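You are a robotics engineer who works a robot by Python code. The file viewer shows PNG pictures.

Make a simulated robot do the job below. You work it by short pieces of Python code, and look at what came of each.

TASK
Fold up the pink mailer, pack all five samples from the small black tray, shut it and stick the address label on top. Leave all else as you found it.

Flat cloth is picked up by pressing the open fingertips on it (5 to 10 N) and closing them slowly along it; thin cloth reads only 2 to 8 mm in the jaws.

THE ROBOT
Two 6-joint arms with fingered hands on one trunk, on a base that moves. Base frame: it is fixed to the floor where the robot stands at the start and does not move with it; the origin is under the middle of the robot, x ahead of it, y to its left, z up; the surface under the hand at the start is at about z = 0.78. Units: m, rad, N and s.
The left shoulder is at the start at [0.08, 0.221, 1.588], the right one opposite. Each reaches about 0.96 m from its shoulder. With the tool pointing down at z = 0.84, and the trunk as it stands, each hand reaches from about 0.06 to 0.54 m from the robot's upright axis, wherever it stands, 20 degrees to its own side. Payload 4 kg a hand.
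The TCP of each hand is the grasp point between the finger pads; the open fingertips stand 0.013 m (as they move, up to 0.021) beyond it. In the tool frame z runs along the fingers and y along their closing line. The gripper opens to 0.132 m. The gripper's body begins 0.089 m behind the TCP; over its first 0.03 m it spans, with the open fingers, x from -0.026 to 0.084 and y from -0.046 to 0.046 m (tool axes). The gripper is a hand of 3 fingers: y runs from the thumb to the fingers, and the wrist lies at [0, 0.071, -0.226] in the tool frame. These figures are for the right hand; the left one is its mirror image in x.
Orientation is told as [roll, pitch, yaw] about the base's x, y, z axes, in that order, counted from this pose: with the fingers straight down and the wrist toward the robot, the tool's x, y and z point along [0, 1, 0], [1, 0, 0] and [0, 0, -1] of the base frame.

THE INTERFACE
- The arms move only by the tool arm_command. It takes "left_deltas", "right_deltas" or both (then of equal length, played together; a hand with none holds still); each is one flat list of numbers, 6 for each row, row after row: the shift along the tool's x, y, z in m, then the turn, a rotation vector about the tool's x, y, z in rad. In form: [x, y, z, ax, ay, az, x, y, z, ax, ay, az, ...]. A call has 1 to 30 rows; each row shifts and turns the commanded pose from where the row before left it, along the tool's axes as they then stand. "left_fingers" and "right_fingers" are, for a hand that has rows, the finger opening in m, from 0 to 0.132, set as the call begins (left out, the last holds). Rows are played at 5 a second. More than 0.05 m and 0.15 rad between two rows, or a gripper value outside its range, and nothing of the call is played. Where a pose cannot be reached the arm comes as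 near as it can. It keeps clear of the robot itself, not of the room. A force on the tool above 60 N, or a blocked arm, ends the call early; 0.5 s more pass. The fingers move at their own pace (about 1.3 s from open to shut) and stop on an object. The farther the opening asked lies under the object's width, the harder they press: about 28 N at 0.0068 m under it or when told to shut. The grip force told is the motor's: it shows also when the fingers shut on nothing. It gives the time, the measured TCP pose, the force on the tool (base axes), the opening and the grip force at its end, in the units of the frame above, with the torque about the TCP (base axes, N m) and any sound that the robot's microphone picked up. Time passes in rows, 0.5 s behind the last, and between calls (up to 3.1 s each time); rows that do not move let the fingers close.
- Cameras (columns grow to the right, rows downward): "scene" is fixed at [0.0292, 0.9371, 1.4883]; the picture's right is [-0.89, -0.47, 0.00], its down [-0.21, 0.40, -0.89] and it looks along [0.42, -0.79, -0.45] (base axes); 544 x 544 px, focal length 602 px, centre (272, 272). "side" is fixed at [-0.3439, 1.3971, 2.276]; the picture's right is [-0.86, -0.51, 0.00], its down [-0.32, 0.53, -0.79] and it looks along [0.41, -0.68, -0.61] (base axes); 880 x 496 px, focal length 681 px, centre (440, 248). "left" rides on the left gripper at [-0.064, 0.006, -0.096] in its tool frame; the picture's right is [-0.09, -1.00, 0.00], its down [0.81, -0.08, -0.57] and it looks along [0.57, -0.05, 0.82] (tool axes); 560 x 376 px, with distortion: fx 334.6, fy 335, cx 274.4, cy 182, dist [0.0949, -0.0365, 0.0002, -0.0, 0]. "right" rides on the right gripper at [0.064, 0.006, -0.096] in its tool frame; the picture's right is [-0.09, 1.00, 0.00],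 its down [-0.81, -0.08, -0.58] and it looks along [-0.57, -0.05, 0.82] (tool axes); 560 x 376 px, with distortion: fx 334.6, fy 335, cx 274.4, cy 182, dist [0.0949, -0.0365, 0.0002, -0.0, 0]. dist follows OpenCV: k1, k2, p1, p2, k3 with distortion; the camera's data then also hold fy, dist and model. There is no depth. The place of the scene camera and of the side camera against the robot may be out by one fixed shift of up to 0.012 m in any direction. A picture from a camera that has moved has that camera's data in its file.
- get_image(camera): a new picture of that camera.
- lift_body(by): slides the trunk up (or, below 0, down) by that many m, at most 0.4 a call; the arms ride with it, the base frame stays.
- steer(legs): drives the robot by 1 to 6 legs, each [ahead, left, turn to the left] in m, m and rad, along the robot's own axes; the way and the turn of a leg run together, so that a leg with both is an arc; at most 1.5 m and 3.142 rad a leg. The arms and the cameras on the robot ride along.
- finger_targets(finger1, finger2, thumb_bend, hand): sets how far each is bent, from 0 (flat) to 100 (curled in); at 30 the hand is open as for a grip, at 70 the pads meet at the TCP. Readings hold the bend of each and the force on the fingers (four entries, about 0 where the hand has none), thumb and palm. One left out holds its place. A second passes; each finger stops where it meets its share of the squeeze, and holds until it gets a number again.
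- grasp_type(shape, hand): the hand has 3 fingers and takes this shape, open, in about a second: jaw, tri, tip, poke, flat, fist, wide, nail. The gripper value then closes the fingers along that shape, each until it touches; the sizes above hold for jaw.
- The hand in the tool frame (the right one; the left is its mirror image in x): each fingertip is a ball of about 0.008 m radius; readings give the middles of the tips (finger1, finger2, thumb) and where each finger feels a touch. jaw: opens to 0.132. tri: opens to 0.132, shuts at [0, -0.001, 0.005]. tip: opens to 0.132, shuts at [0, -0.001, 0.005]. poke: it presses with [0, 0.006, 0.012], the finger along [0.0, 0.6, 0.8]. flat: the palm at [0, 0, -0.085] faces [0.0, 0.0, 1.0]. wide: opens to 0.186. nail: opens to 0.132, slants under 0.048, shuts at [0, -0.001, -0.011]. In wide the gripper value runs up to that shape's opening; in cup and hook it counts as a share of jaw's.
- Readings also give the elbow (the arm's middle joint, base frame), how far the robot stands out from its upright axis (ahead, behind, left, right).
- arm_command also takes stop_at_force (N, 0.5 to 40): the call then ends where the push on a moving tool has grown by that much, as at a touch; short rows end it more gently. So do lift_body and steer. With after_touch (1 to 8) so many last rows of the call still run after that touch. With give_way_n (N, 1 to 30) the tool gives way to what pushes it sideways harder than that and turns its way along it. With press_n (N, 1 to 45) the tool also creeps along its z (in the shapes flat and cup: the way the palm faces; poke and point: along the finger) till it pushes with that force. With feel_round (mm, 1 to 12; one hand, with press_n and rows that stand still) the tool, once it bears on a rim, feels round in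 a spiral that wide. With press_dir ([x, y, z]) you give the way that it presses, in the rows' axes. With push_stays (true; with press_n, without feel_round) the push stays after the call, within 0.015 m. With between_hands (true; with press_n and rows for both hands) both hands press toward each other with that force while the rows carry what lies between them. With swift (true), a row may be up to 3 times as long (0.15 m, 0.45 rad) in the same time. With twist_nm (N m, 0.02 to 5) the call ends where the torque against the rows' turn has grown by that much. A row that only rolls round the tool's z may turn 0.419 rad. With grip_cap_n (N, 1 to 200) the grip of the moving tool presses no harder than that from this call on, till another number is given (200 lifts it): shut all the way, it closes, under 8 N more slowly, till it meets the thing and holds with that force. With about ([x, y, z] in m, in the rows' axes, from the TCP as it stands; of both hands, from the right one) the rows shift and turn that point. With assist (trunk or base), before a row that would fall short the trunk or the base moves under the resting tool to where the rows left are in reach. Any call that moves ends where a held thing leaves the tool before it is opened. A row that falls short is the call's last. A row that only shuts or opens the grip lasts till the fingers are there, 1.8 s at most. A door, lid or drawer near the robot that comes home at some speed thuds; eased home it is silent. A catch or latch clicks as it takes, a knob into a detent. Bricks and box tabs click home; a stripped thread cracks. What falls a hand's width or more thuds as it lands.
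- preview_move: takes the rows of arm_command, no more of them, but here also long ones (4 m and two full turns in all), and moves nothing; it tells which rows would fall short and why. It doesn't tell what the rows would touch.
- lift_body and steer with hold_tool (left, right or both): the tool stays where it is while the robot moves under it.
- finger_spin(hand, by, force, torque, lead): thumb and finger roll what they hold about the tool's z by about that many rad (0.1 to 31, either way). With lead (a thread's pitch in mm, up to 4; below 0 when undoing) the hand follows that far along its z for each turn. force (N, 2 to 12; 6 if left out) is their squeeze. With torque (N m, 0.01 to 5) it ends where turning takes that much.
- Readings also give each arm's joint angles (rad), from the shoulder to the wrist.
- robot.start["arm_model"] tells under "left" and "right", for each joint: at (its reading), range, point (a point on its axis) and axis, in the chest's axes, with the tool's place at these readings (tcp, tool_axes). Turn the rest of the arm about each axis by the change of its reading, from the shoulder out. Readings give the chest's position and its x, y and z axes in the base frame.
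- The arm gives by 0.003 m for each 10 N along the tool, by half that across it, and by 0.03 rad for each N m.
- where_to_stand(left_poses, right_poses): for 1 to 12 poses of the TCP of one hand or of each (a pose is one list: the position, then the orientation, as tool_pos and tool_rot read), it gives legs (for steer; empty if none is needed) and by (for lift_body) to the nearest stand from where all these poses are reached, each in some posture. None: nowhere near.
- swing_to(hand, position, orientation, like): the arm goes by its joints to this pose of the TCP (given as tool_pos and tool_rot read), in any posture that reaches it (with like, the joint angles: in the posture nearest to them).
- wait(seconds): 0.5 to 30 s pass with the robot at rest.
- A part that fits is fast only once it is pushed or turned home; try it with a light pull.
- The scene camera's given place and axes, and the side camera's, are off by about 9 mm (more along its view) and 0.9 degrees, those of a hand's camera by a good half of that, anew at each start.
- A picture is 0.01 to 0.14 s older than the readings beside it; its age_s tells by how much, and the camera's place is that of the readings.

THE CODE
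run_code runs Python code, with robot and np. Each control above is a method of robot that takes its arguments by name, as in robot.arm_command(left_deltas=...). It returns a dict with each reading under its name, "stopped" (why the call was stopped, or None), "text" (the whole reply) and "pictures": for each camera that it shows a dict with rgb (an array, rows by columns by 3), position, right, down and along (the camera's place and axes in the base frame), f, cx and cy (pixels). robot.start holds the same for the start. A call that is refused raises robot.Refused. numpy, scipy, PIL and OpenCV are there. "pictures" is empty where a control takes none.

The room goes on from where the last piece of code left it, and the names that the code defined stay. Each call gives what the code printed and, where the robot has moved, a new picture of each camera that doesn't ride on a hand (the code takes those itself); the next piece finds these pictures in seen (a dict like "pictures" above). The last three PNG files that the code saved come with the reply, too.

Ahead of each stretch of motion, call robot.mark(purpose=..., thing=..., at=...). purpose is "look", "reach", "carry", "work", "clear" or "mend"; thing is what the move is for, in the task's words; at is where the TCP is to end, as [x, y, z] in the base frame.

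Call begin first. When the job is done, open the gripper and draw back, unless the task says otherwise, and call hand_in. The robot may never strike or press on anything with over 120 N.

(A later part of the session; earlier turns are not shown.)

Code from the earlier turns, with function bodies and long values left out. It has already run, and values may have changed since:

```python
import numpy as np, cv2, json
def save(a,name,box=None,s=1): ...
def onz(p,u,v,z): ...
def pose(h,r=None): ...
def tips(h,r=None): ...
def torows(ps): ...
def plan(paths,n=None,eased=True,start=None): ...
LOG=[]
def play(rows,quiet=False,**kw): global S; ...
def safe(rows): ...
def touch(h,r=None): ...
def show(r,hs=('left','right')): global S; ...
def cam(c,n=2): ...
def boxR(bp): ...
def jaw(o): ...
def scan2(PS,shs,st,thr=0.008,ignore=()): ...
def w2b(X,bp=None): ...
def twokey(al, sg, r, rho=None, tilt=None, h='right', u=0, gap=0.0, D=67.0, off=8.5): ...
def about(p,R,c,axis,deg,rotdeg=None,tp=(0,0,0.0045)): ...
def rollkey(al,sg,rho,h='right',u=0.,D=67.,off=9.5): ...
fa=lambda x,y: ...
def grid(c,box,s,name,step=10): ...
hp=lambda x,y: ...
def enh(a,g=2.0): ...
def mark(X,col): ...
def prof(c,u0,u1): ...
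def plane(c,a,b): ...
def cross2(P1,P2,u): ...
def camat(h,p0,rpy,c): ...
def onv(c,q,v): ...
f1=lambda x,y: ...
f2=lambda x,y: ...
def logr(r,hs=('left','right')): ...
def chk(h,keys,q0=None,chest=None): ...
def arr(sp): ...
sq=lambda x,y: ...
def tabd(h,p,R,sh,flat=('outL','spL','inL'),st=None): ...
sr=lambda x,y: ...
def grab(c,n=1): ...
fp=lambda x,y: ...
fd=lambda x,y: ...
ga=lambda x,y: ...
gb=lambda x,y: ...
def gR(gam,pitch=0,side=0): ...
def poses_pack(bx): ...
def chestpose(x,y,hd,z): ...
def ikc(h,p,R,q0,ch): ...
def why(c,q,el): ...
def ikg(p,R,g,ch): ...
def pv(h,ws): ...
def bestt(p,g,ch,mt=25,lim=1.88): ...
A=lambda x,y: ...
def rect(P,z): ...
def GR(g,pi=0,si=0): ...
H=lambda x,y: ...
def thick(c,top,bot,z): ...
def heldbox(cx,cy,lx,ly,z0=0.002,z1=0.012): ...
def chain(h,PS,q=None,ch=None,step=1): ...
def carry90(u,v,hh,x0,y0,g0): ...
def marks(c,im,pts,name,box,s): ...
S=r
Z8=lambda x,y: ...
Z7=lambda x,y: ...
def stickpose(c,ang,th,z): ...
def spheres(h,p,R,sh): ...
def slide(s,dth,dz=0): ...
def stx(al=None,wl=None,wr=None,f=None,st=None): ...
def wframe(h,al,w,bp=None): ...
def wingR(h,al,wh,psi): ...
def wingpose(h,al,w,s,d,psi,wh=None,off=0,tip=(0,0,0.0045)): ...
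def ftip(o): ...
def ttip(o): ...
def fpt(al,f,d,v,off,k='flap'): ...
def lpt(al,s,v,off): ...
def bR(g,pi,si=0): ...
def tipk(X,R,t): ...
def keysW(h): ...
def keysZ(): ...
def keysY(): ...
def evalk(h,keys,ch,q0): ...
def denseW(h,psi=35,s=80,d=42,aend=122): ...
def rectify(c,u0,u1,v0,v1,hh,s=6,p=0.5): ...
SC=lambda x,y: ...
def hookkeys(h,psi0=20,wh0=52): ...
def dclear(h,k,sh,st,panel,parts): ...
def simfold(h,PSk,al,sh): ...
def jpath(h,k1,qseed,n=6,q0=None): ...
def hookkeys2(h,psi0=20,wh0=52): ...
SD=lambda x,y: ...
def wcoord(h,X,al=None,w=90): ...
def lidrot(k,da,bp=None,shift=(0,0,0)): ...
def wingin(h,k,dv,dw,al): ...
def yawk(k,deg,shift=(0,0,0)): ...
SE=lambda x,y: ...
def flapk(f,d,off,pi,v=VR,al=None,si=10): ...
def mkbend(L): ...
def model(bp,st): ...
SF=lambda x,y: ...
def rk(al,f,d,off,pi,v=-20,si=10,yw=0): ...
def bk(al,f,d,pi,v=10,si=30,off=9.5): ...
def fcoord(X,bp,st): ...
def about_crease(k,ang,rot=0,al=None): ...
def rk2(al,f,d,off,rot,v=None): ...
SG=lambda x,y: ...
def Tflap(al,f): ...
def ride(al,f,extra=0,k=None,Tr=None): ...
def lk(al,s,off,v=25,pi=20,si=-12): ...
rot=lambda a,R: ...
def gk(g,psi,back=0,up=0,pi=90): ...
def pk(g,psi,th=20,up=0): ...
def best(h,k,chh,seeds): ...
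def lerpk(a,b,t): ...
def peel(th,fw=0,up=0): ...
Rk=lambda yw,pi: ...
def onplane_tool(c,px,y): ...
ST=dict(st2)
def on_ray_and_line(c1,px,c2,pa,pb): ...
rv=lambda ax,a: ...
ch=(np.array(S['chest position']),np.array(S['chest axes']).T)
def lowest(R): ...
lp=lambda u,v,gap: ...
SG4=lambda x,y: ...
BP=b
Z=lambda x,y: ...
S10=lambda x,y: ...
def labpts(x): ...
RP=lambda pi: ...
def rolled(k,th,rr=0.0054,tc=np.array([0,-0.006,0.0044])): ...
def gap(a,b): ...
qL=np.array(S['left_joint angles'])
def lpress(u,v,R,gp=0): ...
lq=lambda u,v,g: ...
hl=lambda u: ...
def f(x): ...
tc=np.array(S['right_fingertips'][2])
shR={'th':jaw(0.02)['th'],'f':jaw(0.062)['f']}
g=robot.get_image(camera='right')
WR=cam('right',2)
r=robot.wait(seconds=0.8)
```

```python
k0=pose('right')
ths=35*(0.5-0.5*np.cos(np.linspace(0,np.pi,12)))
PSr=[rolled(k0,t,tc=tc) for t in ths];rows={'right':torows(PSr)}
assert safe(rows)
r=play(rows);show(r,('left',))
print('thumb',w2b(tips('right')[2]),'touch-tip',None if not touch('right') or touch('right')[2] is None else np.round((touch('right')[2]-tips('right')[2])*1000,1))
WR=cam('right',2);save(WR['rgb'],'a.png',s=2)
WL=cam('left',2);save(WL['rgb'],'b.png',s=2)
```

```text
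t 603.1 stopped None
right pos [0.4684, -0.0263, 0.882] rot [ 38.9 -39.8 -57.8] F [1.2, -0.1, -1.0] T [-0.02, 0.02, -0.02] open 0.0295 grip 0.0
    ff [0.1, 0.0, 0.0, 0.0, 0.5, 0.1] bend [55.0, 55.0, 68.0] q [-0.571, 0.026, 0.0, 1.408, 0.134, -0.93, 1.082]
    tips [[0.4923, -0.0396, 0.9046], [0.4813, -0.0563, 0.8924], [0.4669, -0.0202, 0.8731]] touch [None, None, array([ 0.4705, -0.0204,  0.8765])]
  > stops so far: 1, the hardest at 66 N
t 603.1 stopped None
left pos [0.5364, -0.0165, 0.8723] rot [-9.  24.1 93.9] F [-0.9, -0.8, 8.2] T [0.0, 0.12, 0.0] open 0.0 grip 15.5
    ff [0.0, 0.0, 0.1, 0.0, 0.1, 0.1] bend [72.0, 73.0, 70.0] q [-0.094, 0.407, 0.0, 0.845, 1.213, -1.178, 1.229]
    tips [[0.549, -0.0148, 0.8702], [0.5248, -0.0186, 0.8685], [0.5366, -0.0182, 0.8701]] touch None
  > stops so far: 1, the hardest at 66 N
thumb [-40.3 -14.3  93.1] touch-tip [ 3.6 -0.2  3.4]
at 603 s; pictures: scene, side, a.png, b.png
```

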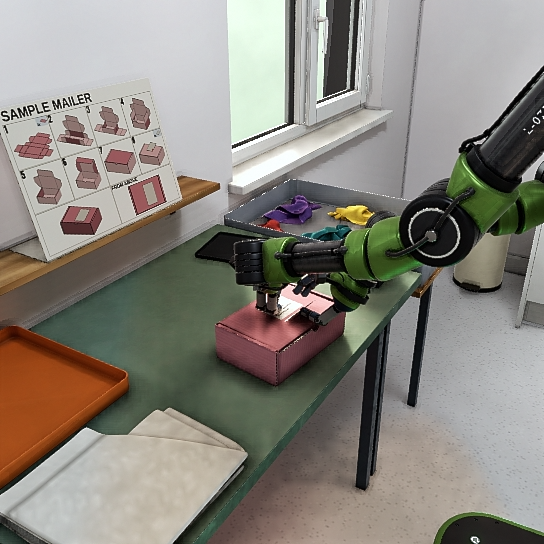

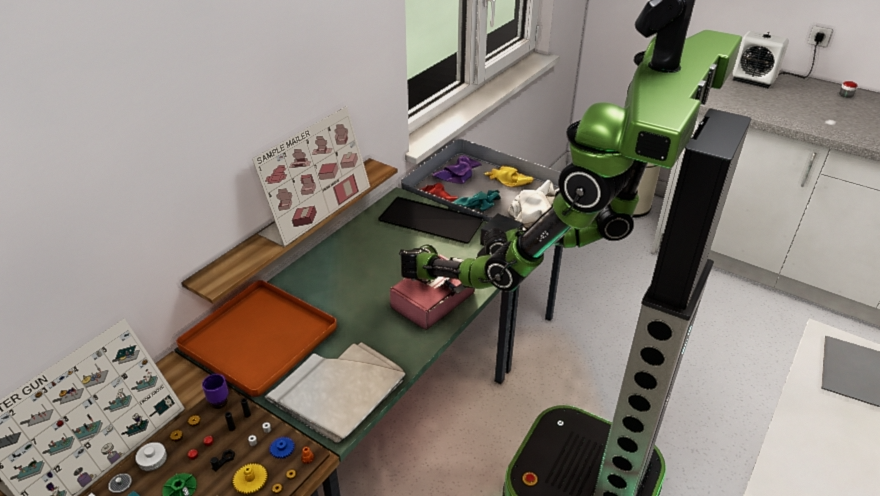

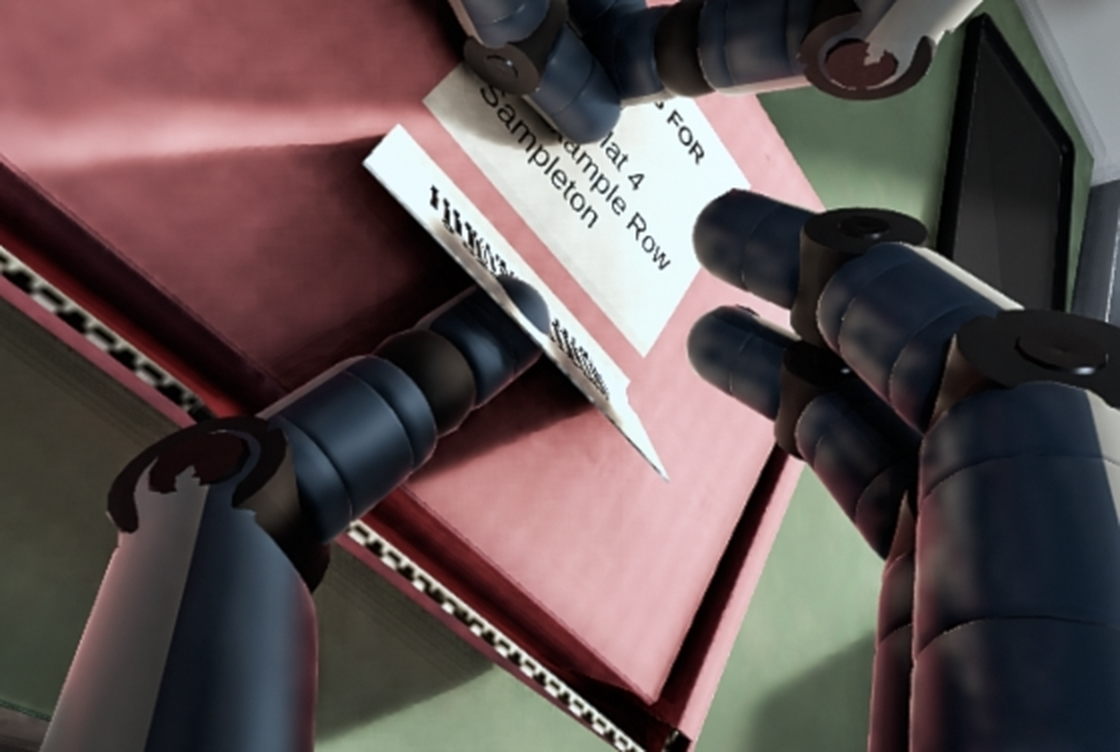

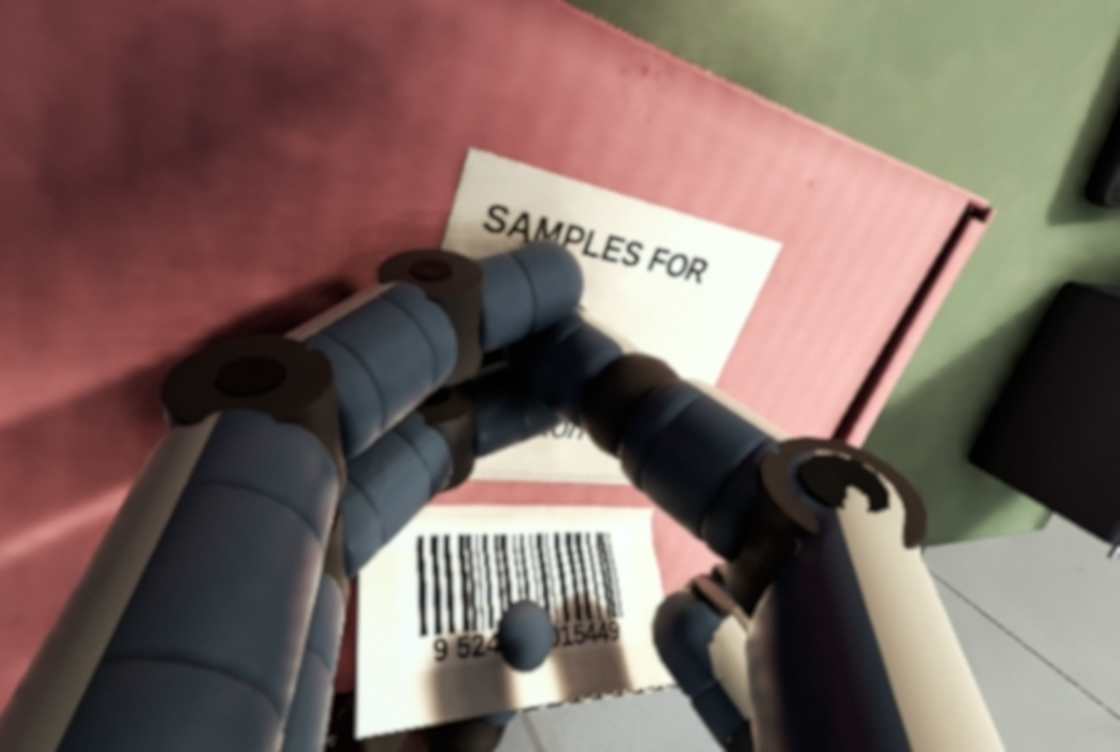

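```python
ths=35+33*(0.5-0.5*np.cos(np.linspace(0,np.pi,9)))
PSr=[pose('right')]+[rolled(k0,t,tc=tc) for t in ths[1:]];rows={'right':torows(PSr)}
w=scan2({'right':PSr},{'left':jaw(0),'right':shR},ST,thr=0.008)
assert safe(rows) and all(v[0]>3 for v in w.values())
r=play(rows);show(r,('left',))
def rep():
    t=touch('right');print('thumb',w2b(tips('right')[2]),'touch-tip',None if not t or t[2] is None else np.round(boxR(BP).T@(t[2]-tips('right')[2])*1000,1))
    global WR,WL
    WR=cam('right',2);save(WR['rgb'],'a.png',s=2)
    WL=cam('left',2);save(WL['rgb'],'b.png',s=2)
rep()
```

```text
near: {}
t 605.4 stopped None
right pos [0.4662, -0.0265, 0.8771] rot [ 51.5 -16.1 -83.1] F [-0.7, -0.6, 0.8] T [-0.01, -0.02, 0.04] open 0.0317 grip 1.8
    ff [0.0, 1.8, 0.0, 0.0, 1.3, 0.0] bend [54.0, 51.0, 68.0] q [-0.55, -0.037, 0.0, 1.389, 0.387, -0.517, 1.297]
    tips [[0.4816, -0.0576, 0.8925], [0.4689, -0.0665, 0.875], [0.4678, -0.0163, 0.8731]] touch [None, array([ 0.4683, -0.0606,  0.8742]), array([ 0.4791, -0.0159,  0.8708])]
  > stops so far: 1, the hardest at 66 N
t 605.4 stopped None
left pos [0.5366, -0.0168, 0.8723] rot [-9.1 24.1 93.9] F [-0.5, -0.4, 8.9] T [-0.01, 0.1, 0.01] open 0.0 grip 11.9
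    ff [0.0, 0.0, 0.0, 0.0, 0.1, 0.0] bend [72.0, 73.0, 70.0] q [-0.094, 0.407, 0.0, 0.843, 1.215, -1.176, 1.227]
    tips [[0.5492, -0.0151, 0.8703], [0.525, -0.019, 0.8685], [0.5368, -0.0185, 0.8701]] touch None
  > stops so far: 1, the hardest at 66 N
thumb [-40.1 -10.2  93.1] touch-tip [11.   2.5 -2.3]
at 605 s; pictures: scene, side, a.png, b.png
```

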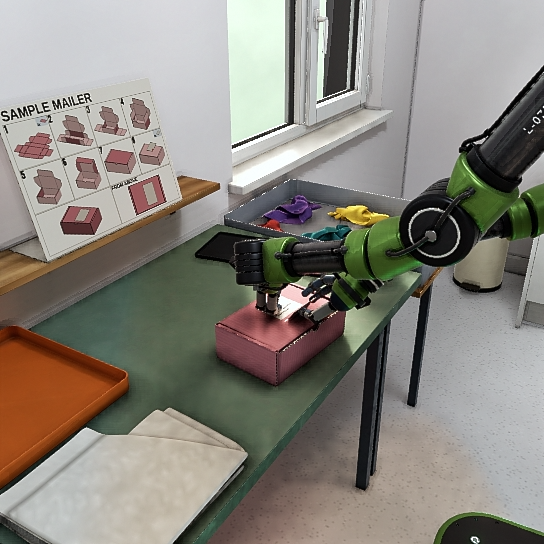

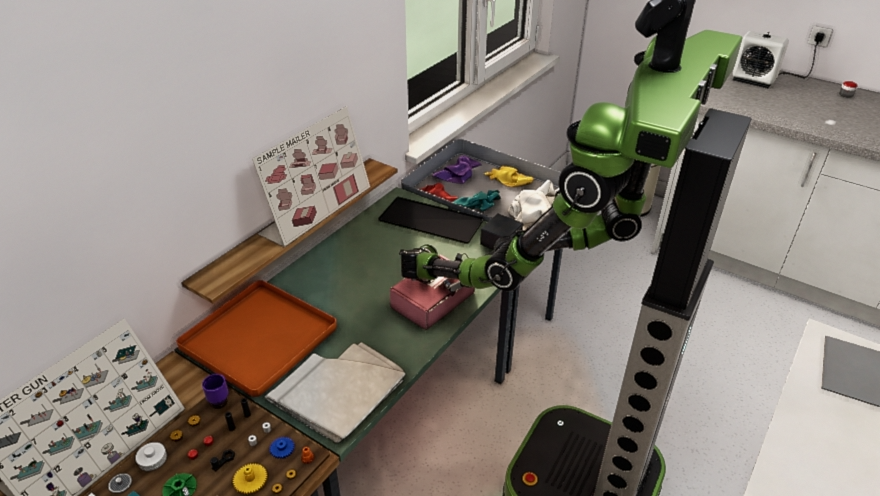

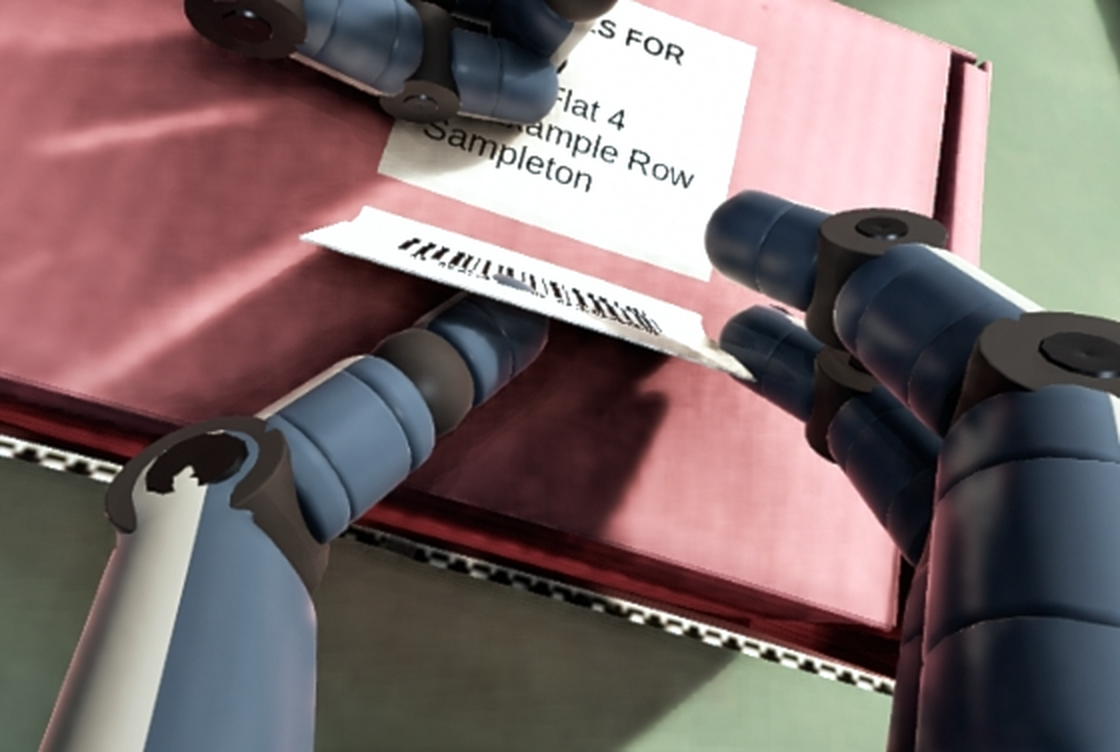

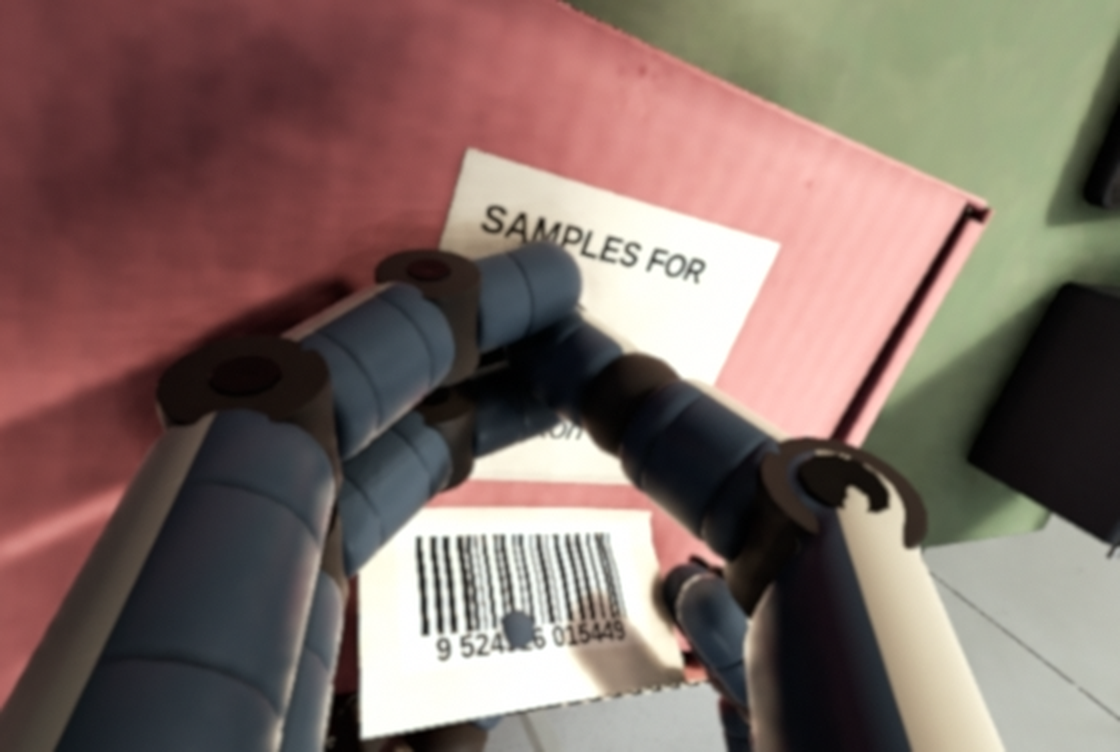

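```python
p,R=pose('right');Bm=boxR(BP)
off=np.array([[-1,-2.5,0],[-3.5,-4,0.3],[-7,-5,0.6],[-11,-5,0.9],[-16,-5,1.2],[-21,-5,1.5],[-26,-5,1.8],[-31,-5,2.1],[-36,-5,2.4],[-40,-5,2.7]])/1000
PSr=[(p,R)]+[(p+Bm@o,R) for o in off];rows={'right':torows(PSr)}
w=scan2({'right':PSr},{'left':jaw(0),'right':shR},ST,thr=0.008)
assert safe(rows)
robot.mark(purpose='clear',thing='address label',at=[float(x) for x in PSr[-1][0]])
r=play(rows,stop_at_force=3);show(r,('left',))
rep()
```

```text
near: {('r', 'thtip', 'lid'): (7.9, 0)}
t 606.6 stopped stopped in row 4 (right hand): the force on the tool changed by as much as was asked; the commanded pose now lies on the row's line, as far along as the tool got
right pos [0.4622, -0.0312, 0.8777] rot [ 51.5 -16.1 -83.1] F [0.5, 0.1, 0.2] T [-0.03, 0.01, 0.03] open 0.0333 grip 1.0
    ff [0.1, 1.3, 0.0, 0.1, 0.3, 0.0] bend [54.0, 53.0, 68.0] q [-0.548, -0.049, 0.0, 1.401, 0.391, -0.518, 1.293]
    tips [[0.4776, -0.0623, 0.8931], [0.4642, -0.0679, 0.8743], [0.4636, -0.0204, 0.8712]] touch [None, array([ 0.4641, -0.0619,  0.8747]), array([ 0.4699, -0.0211,  0.8776])]
  > stops so far: 1, the hardest at 66 N
  > stopped in row 4 (right hand): the force on the tool changed by as much as was asked; the commanded pose now lies on the row's line, as far along as the tool got
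t 606.6 stopped stopped in row 4 (right hand): the force on the tool changed by as much as was asked; the commanded pose now lies on the row's line, as far along as the tool got
left pos [0.5366, -0.0166, 0.872] rot [-9.2 24.1 94. ] F [-0.3, -0.6, 7.1] T [-0.01, 0.1, -0.03] open 0.0 grip 21.3
    ff [0.0, 0.0, 0.0, 0.0, 0.0, 0.1] bend [73.0, 74.0, 72.0] q [-0.094, 0.407, 0.0, 0.841, 1.215, -1.176, 1.223]
    tips [[0.549, -0.0151, 0.8703], [0.525, -0.0188, 0.8682], [0.5374, -0.0168, 0.8717]] touch None
  > stops so far: 1, the hardest at 66 N
  > stopped in row 4 (right hand): the force on the tool changed by as much as was asked; the commanded pose now lies on the row's line, as far along as the tool got
thumb [-43.4 -15.1  91.2] touch-tip [6.3 0.6 6.4]
at 607 s; pictures: scene, side, a.png, b.png
```

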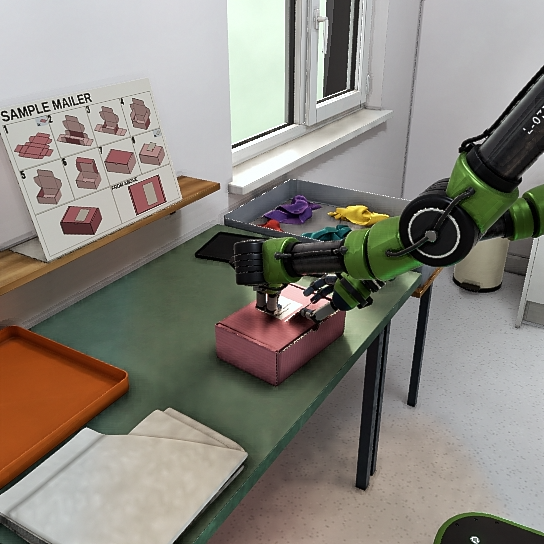

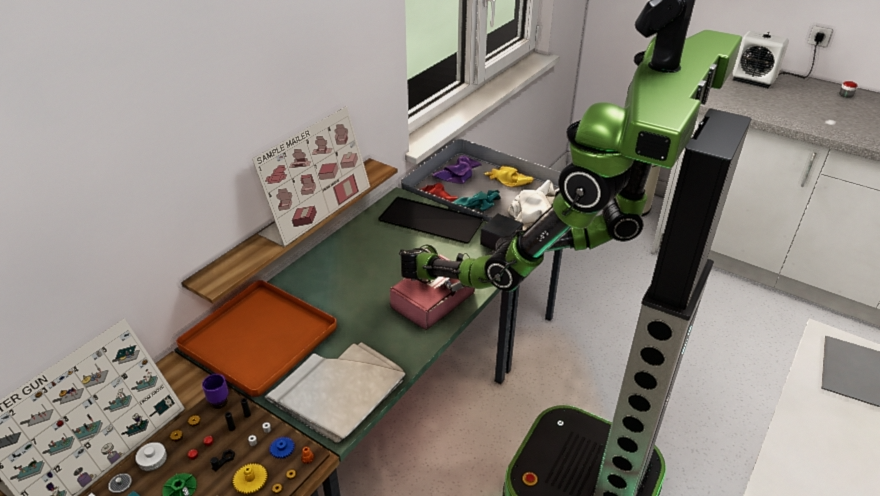

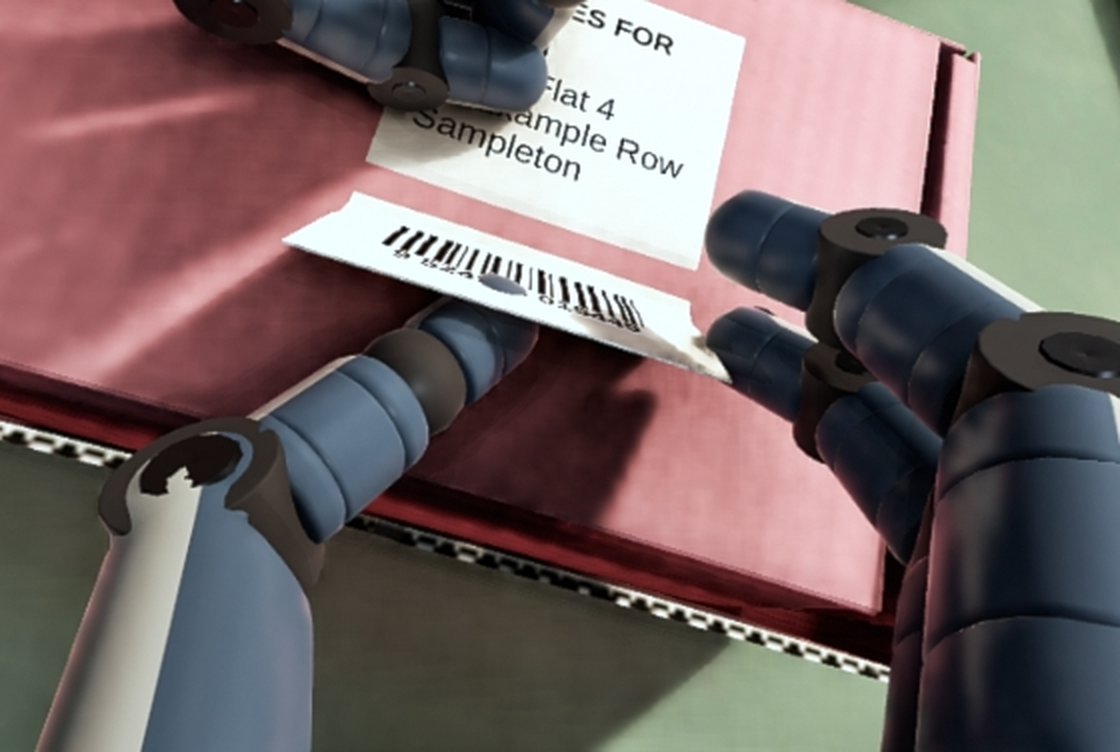

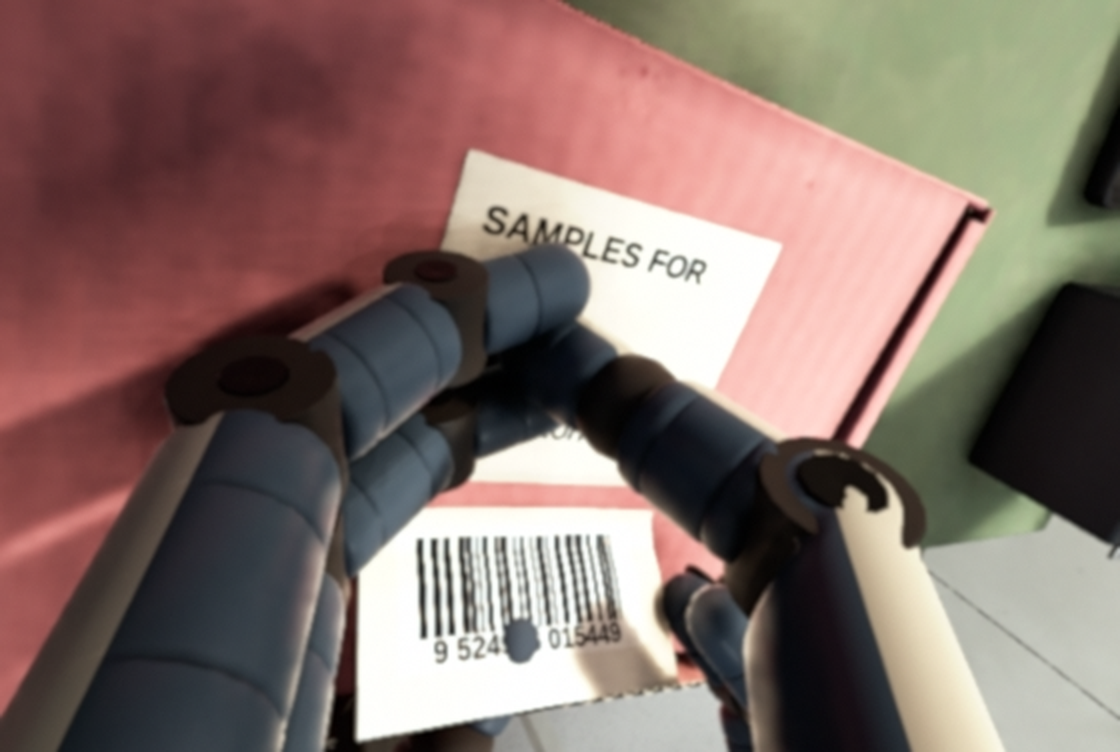

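```python
robot.mark(purpose='mend',thing='address label',at=[float(x) for x in pose('right')[0]])
r=robot.finger_targets(finger1=48,finger2=46,hand='right');LOG.append({k:v for k,v in r.items() if k!='pictures'});show(r,('right',))
if r['right_bend'][1]>48:
    r=robot.wait(seconds=0.8);LOG.append({k:v for k,v in r.items() if k!='pictures'});show(r)
rep()
```

```text
t 608.0 stopped None
right pos [0.4636, -0.0318, 0.8779] rot [ 51.5 -16.1 -83.2] F [-0.1, 0.8, 0.3] T [-0.01, 0.0, 0.0] open 0.0418 grip 0.1
    ff [0.0, 0.0, 0.1, 0.0, 0.0, 0.0] bend [49.0, 46.0, 68.0] q [-0.546, -0.051, 0.0, 1.403, 0.394, -0.518, 1.288]
    tips [[0.481, -0.0697, 0.8951], [0.4664, -0.0808, 0.8791], [0.4651, -0.021, 0.8714]] touch None
  > stops so far: 1, the hardest at 66 N
thumb [-41.9 -15.5  91.4] touch-tip None
at 608 s; pictures: scene, side, a.png, b.png
```

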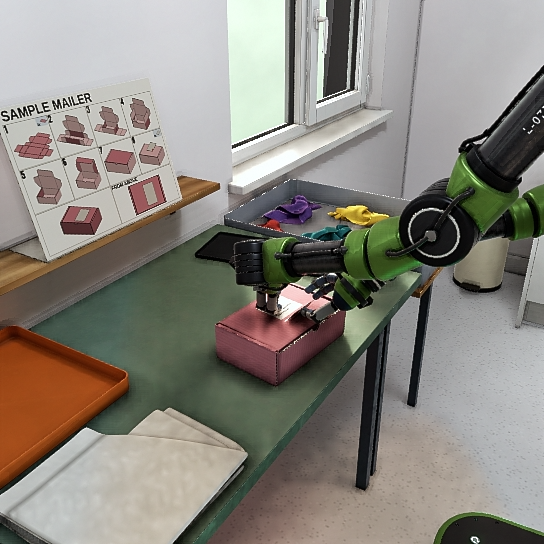

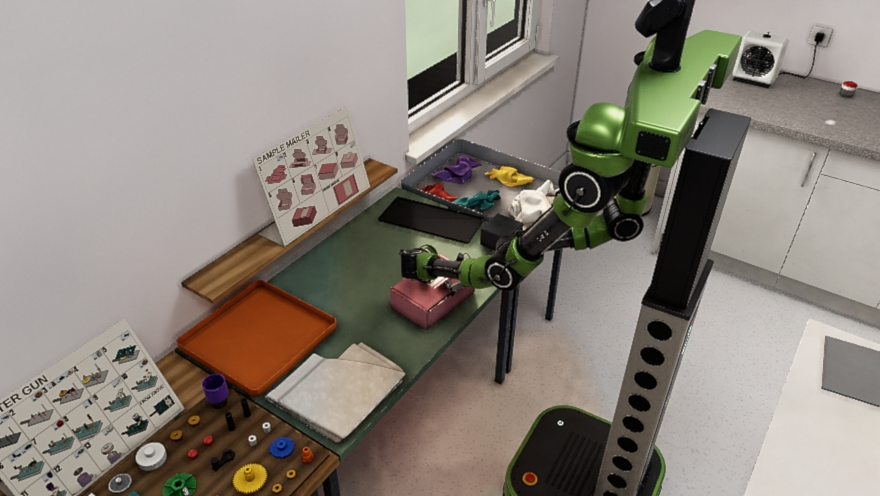

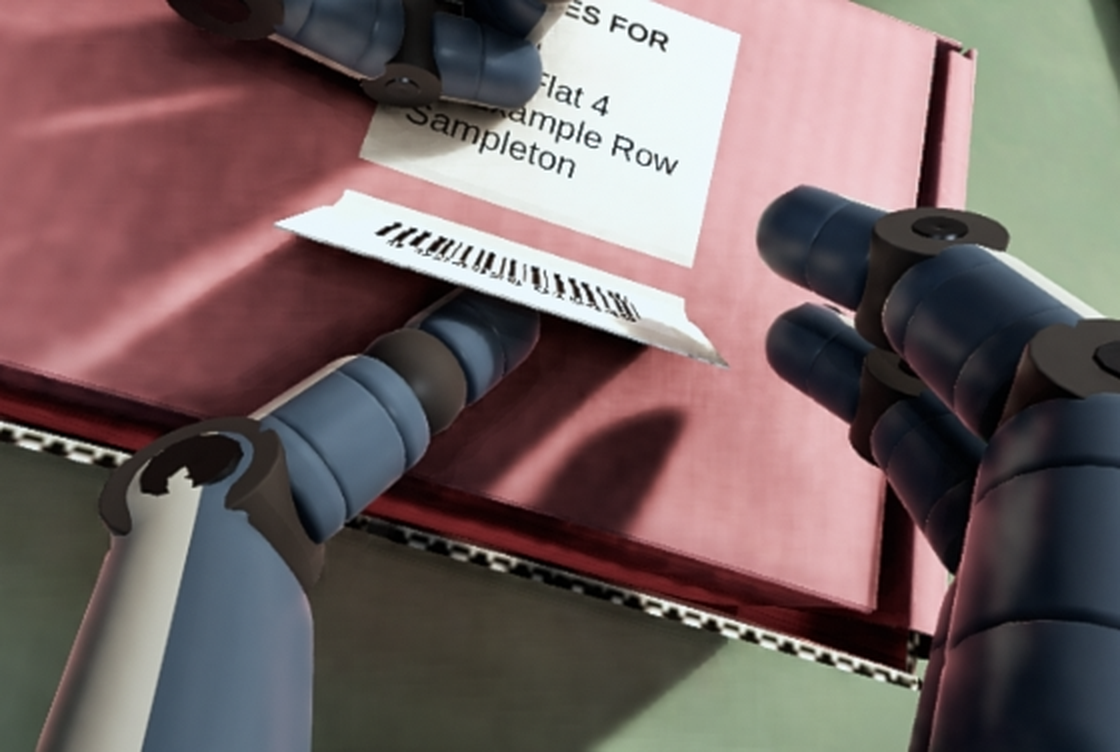

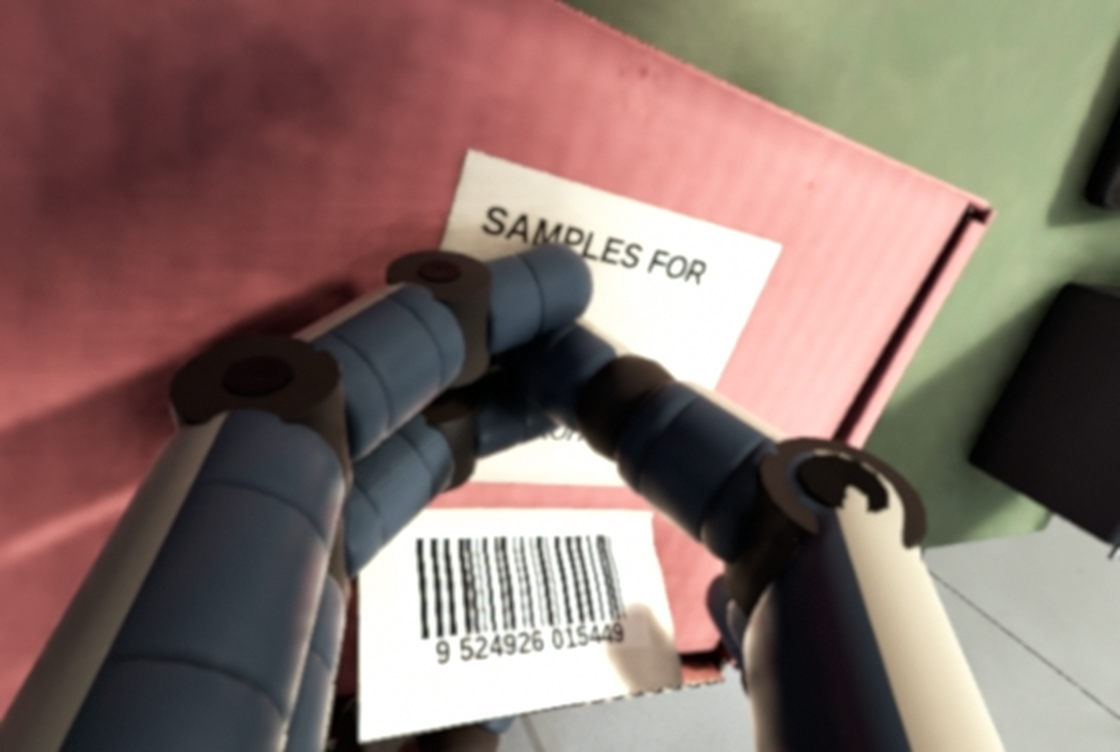

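```python
p,R=pose('right')
off=np.array([[-2,0,0.3],[-6,0,0.8],[-11,0,1.3],[-16,0,1.8],[-21,0,2.2],[-26,0,2.6],[-31,0,3],[-36,0,3.5],[-41,0,4]])/1000
PSr=[(p,R)]+[(p+Bm@o,R) for o in off];rows={'right':torows(PSr)}
assert safe(rows)
robot.mark(purpose='clear',thing='address label',at=[float(x) for x in PSr[-1][0]])
r=play(rows,stop_at_force=4);show(r,('left',))
rep()
```

```text
t 610.4 stopped None
right pos [0.4227, -0.0222, 0.8832] rot [ 51.5 -16.1 -83.2] F [0.0, 0.4, 0.6] T [0.01, 0.04, 0.0] open 0.0419 grip 0.1
    ff [0.1, 0.0, 0.1, 0.1, 0.0, 0.1] bend [48.0, 46.0, 68.0] q [-0.634, -0.133, 0.0, 1.499, 0.258, -0.506, 1.466]
    tips [[0.4401, -0.0601, 0.9004], [0.4249, -0.071, 0.8851], [0.4242, -0.0114, 0.8767]] touch None
  > stops so far: 1, the hardest at 66 N
t 610.4 stopped None
left pos [0.536, -0.0166, 0.8716] rot [-9.2 24.  94. ] F [-0.8, -0.6, 7.1] T [-0.04, 0.05, -0.02] open 0.0 grip 21.6
    ff [0.1, 0.0, 0.1, 0.1, 0.0, 0.1] bend [73.0, 74.0, 72.0] q [-0.094, 0.408, 0.0, 0.84, 1.215, -1.176, 1.223]
    tips [[0.5483, -0.016, 0.8695], [0.5244, -0.0188, 0.8678], [0.5368, -0.0168, 0.8713]] touch None
  > stops so far: 1, the hardest at 66 N
thumb [-83.9 -14.   96.7] touch-tip None
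at 610 s; pictures: scene, side, a.png, b.png
```

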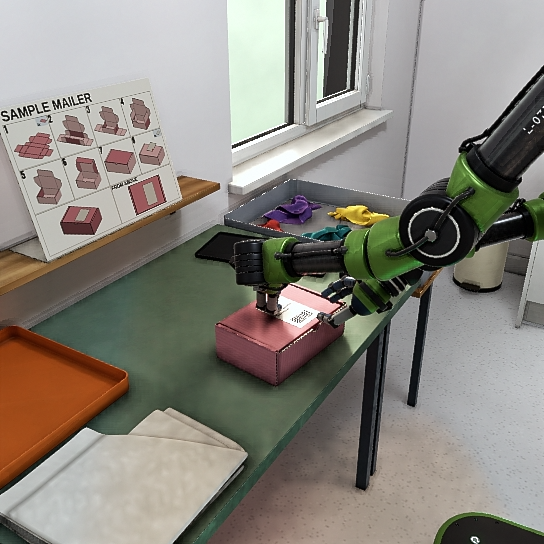

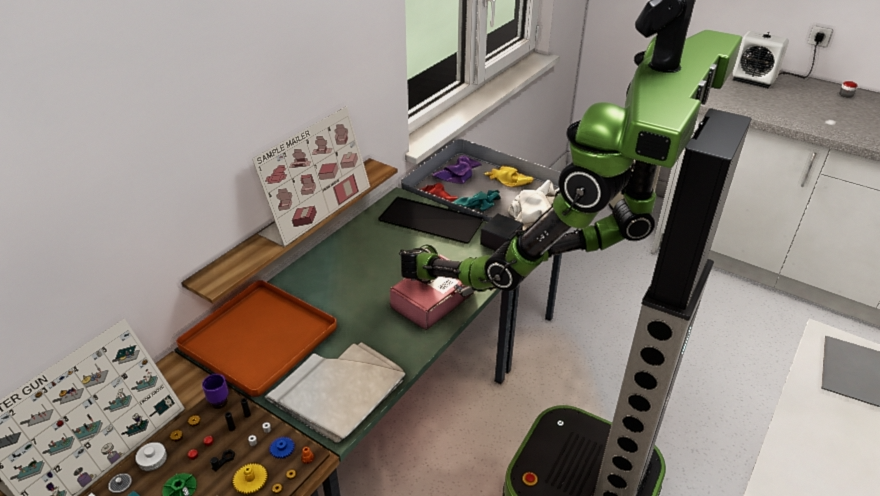

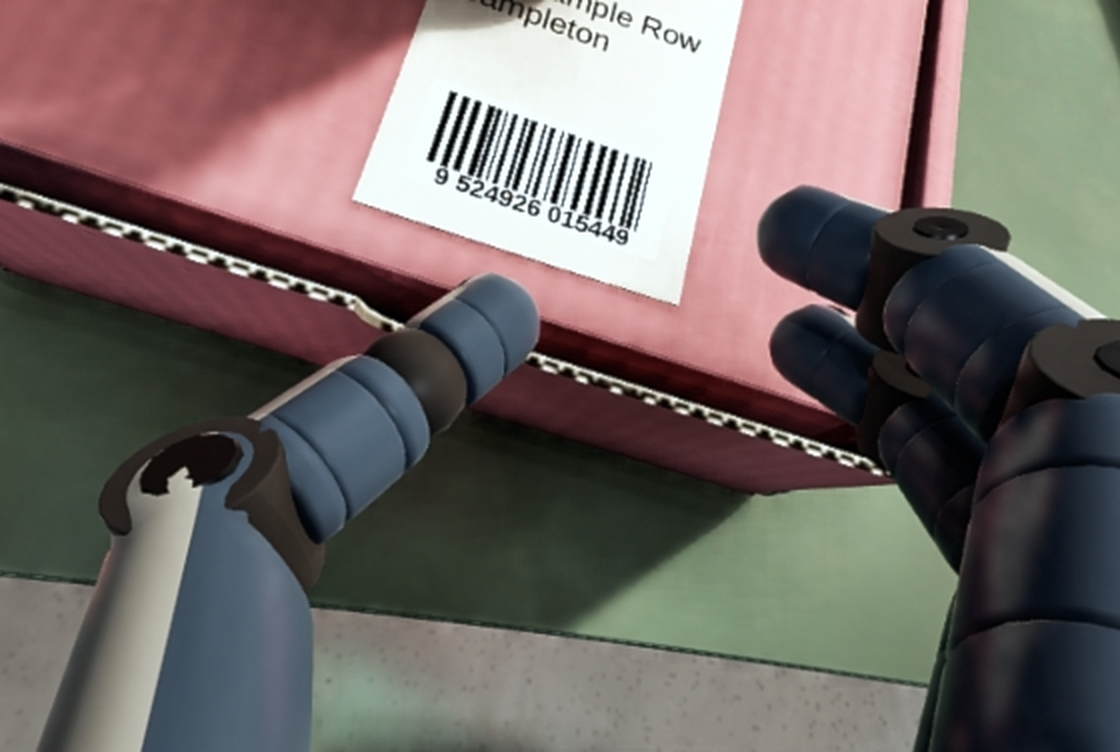

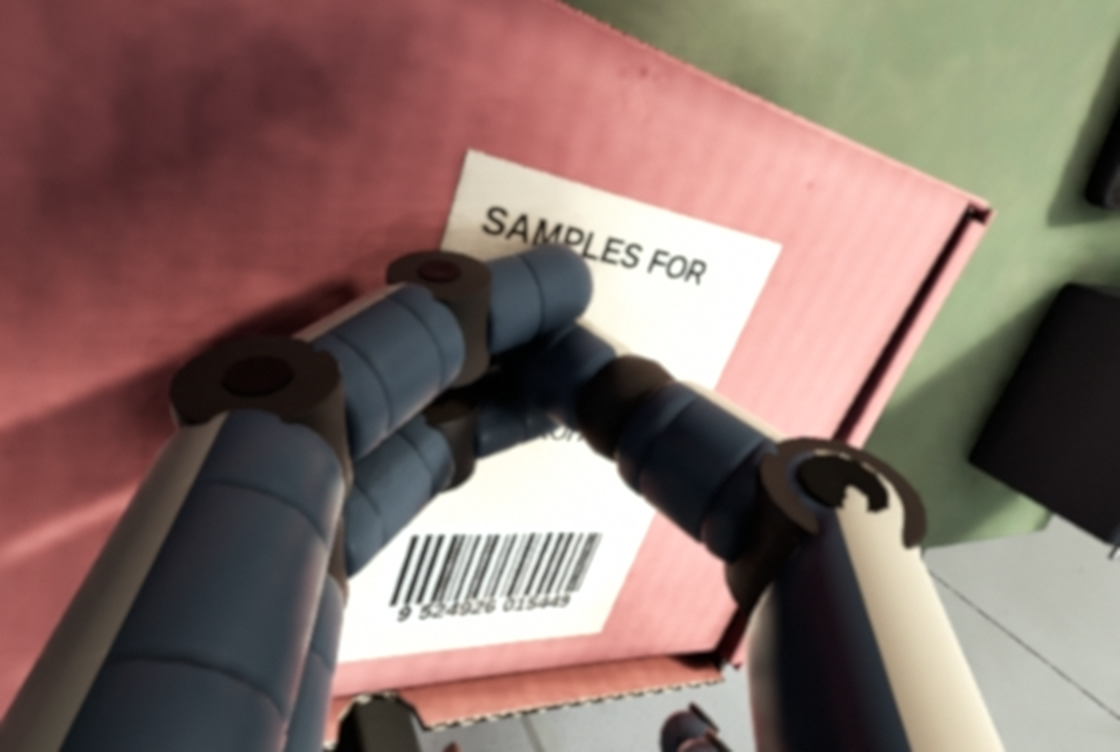

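```python
WR0=cam('right',6);save(WR0['rgb'],'a.png',(160,0,380,170),5)
for nm,px in [('nearL',(352,200)),('nearR',(679,304))]: print(nm,w2b(onz(WR0,*H(*px),hl(-60))))
for nm,px in [('farL',(467,150)),('farR',(781,244))]: print(nm,w2b(onz(WL,*H(*px),hl(58))))
print('nearR(L)',w2b(onz(WL,*H(602,633),hl(-60))))
TL=np.array(S['left_fingertips']);print(TL*1000)
shR={'th':jaw(0.02)['th'],'f':jaw(0.1)['f']}
sR=spheres('right',*pose('right'),shR)
for u in (36,-3,-42):
    k=lq(u,-15,0);print(u,gap(spheres('left',*k,jaw(0)),sR),np.round(ikc('left',*k,qL,ch)[1],2))
for d in (30,60,90):
    p,R=pose('right');print(d,gap(spheres('left',*lq(-42,-15,0),jaw(0)),spheres('right',p+Bm@np.array([-d,-d*0.3,d*0.1])/1000,R,shR)))
```

```text
nearL [-59.5  24.   78.8]
nearR [-57.7 -52.   78.8]
farL [55.1 20.7 81.5]
farR [ 56.6 -56.7  81.5]
nearR(L) [-59.3 -58.6  78.8]
[[-11.8   0.6   4. ]
 [ 12.2   0.3   2.1]
 [ -0.7  -0.1   0.5]]
36 (np.float64(82.3), 'clamp', 'cam') [-0.13  0.5   0.    0.69  1.24 -1.12  1.19]
-3 (np.float64(47.2), 'clamp', 'cam') [-0.12  0.34  0.    0.95  1.19 -1.16  1.28]
-42 (np.float64(18.5), 'clamp', 'cam') [-0.12  0.21  0.    1.13  1.17 -1.19  1.33]
30 (np.float64(45.6), 'clamp', 'cam')
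60 (np.float64(75.2), 'clamp', 'cam')
90 (np.float64(105.6), 'clamp', 'cam')
at 610 s; pictures: a.png
```

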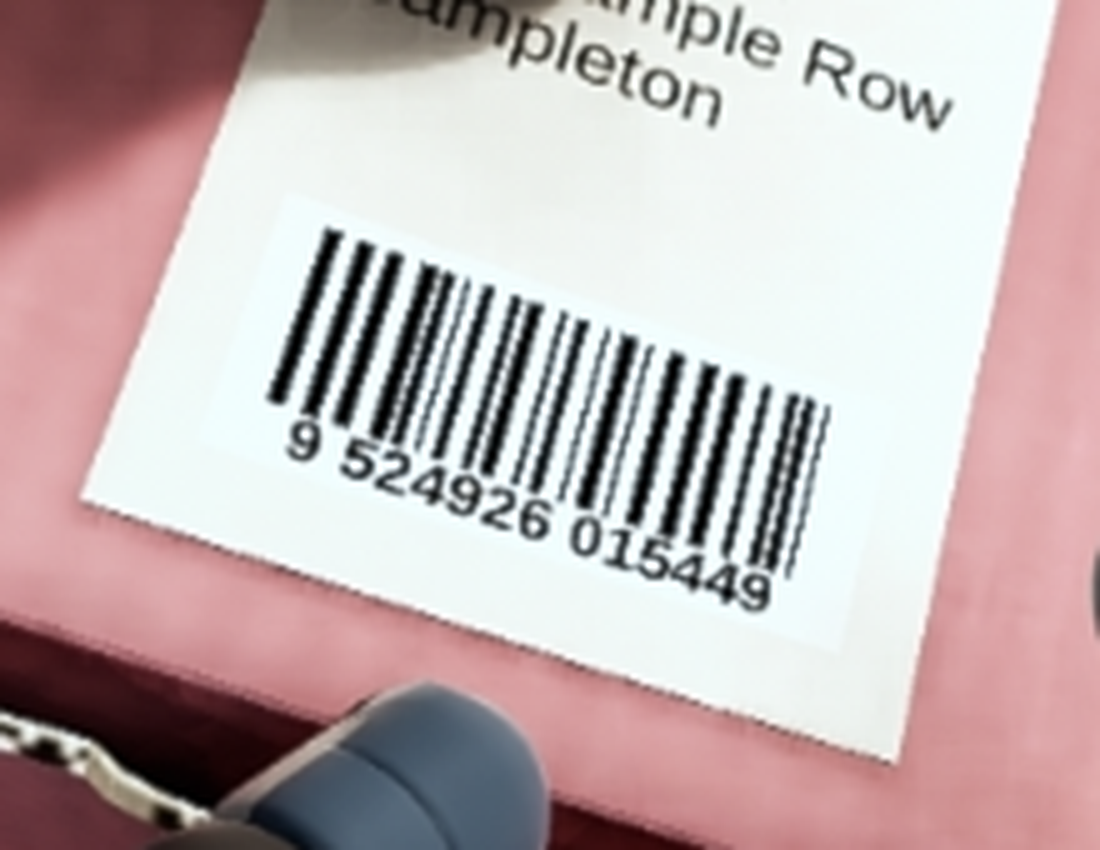

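```python
def dab(u,v,n=10):
    p,R=pose('left');k=lq(u,v,5.5)
    mid=[(p+[0,0,0.007],R),(0.5*(p+k[0])+[0,0,0.008],k[1]),(k[0]+[0,0,0.003],k[1]),k]
    PS,rows=plan({'left':mid},n=6);assert safe(rows)
    robot.mark(purpose='work',thing='address label',at=[float(x) for x in lq(u,v,0)[0]])
    r=play(rows,quiet=True);print('hover',w2b(tips('left')[1]),r['left_contact_force'],r['stopped'])
    dn=[float(x) for x in pose('left')[1].T@np.array([0,0,-1.0])]
    r=play({'left':np.zeros((5,6))},press_n=n,press_dir=dn)
    print('pressed',[w2b(t) for t in tips('left')[:2]])
dab(35,-16)
rep()
```

```text
hover [ 33.2 -16.6  91. ] [-0.6, 0.8, 0.4] None
t 613.3 stopped None
left pos [0.5512, -0.0345, 0.8714] rot [-9.1 23.7 94.1] F [-1.0, 0.4, 12.7] T [-0.06, 0.06, -0.02] open 0.0 grip 22.0
    ff [0.0, 0.1, 0.0, 0.0, 0.1, 0.0] bend [73.0, 74.0, 73.0] q [-0.129, 0.483, 0.0, 0.721, 1.232, -1.126, 1.196]
    tips [[0.5636, -0.034, 0.8711], [0.5393, -0.0372, 0.8675], [0.552, -0.0347, 0.8711]] touch None
  > stops so far: 1, the hardest at 66 N
pressed [array([57.3, -9. , 91.1]), array([ 34.1, -16.9,  87.5])]
thumb [-83.9 -13.9  96.4] touch-tip None
at 613 s; pictures: scene, side, a.png, b.png
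```

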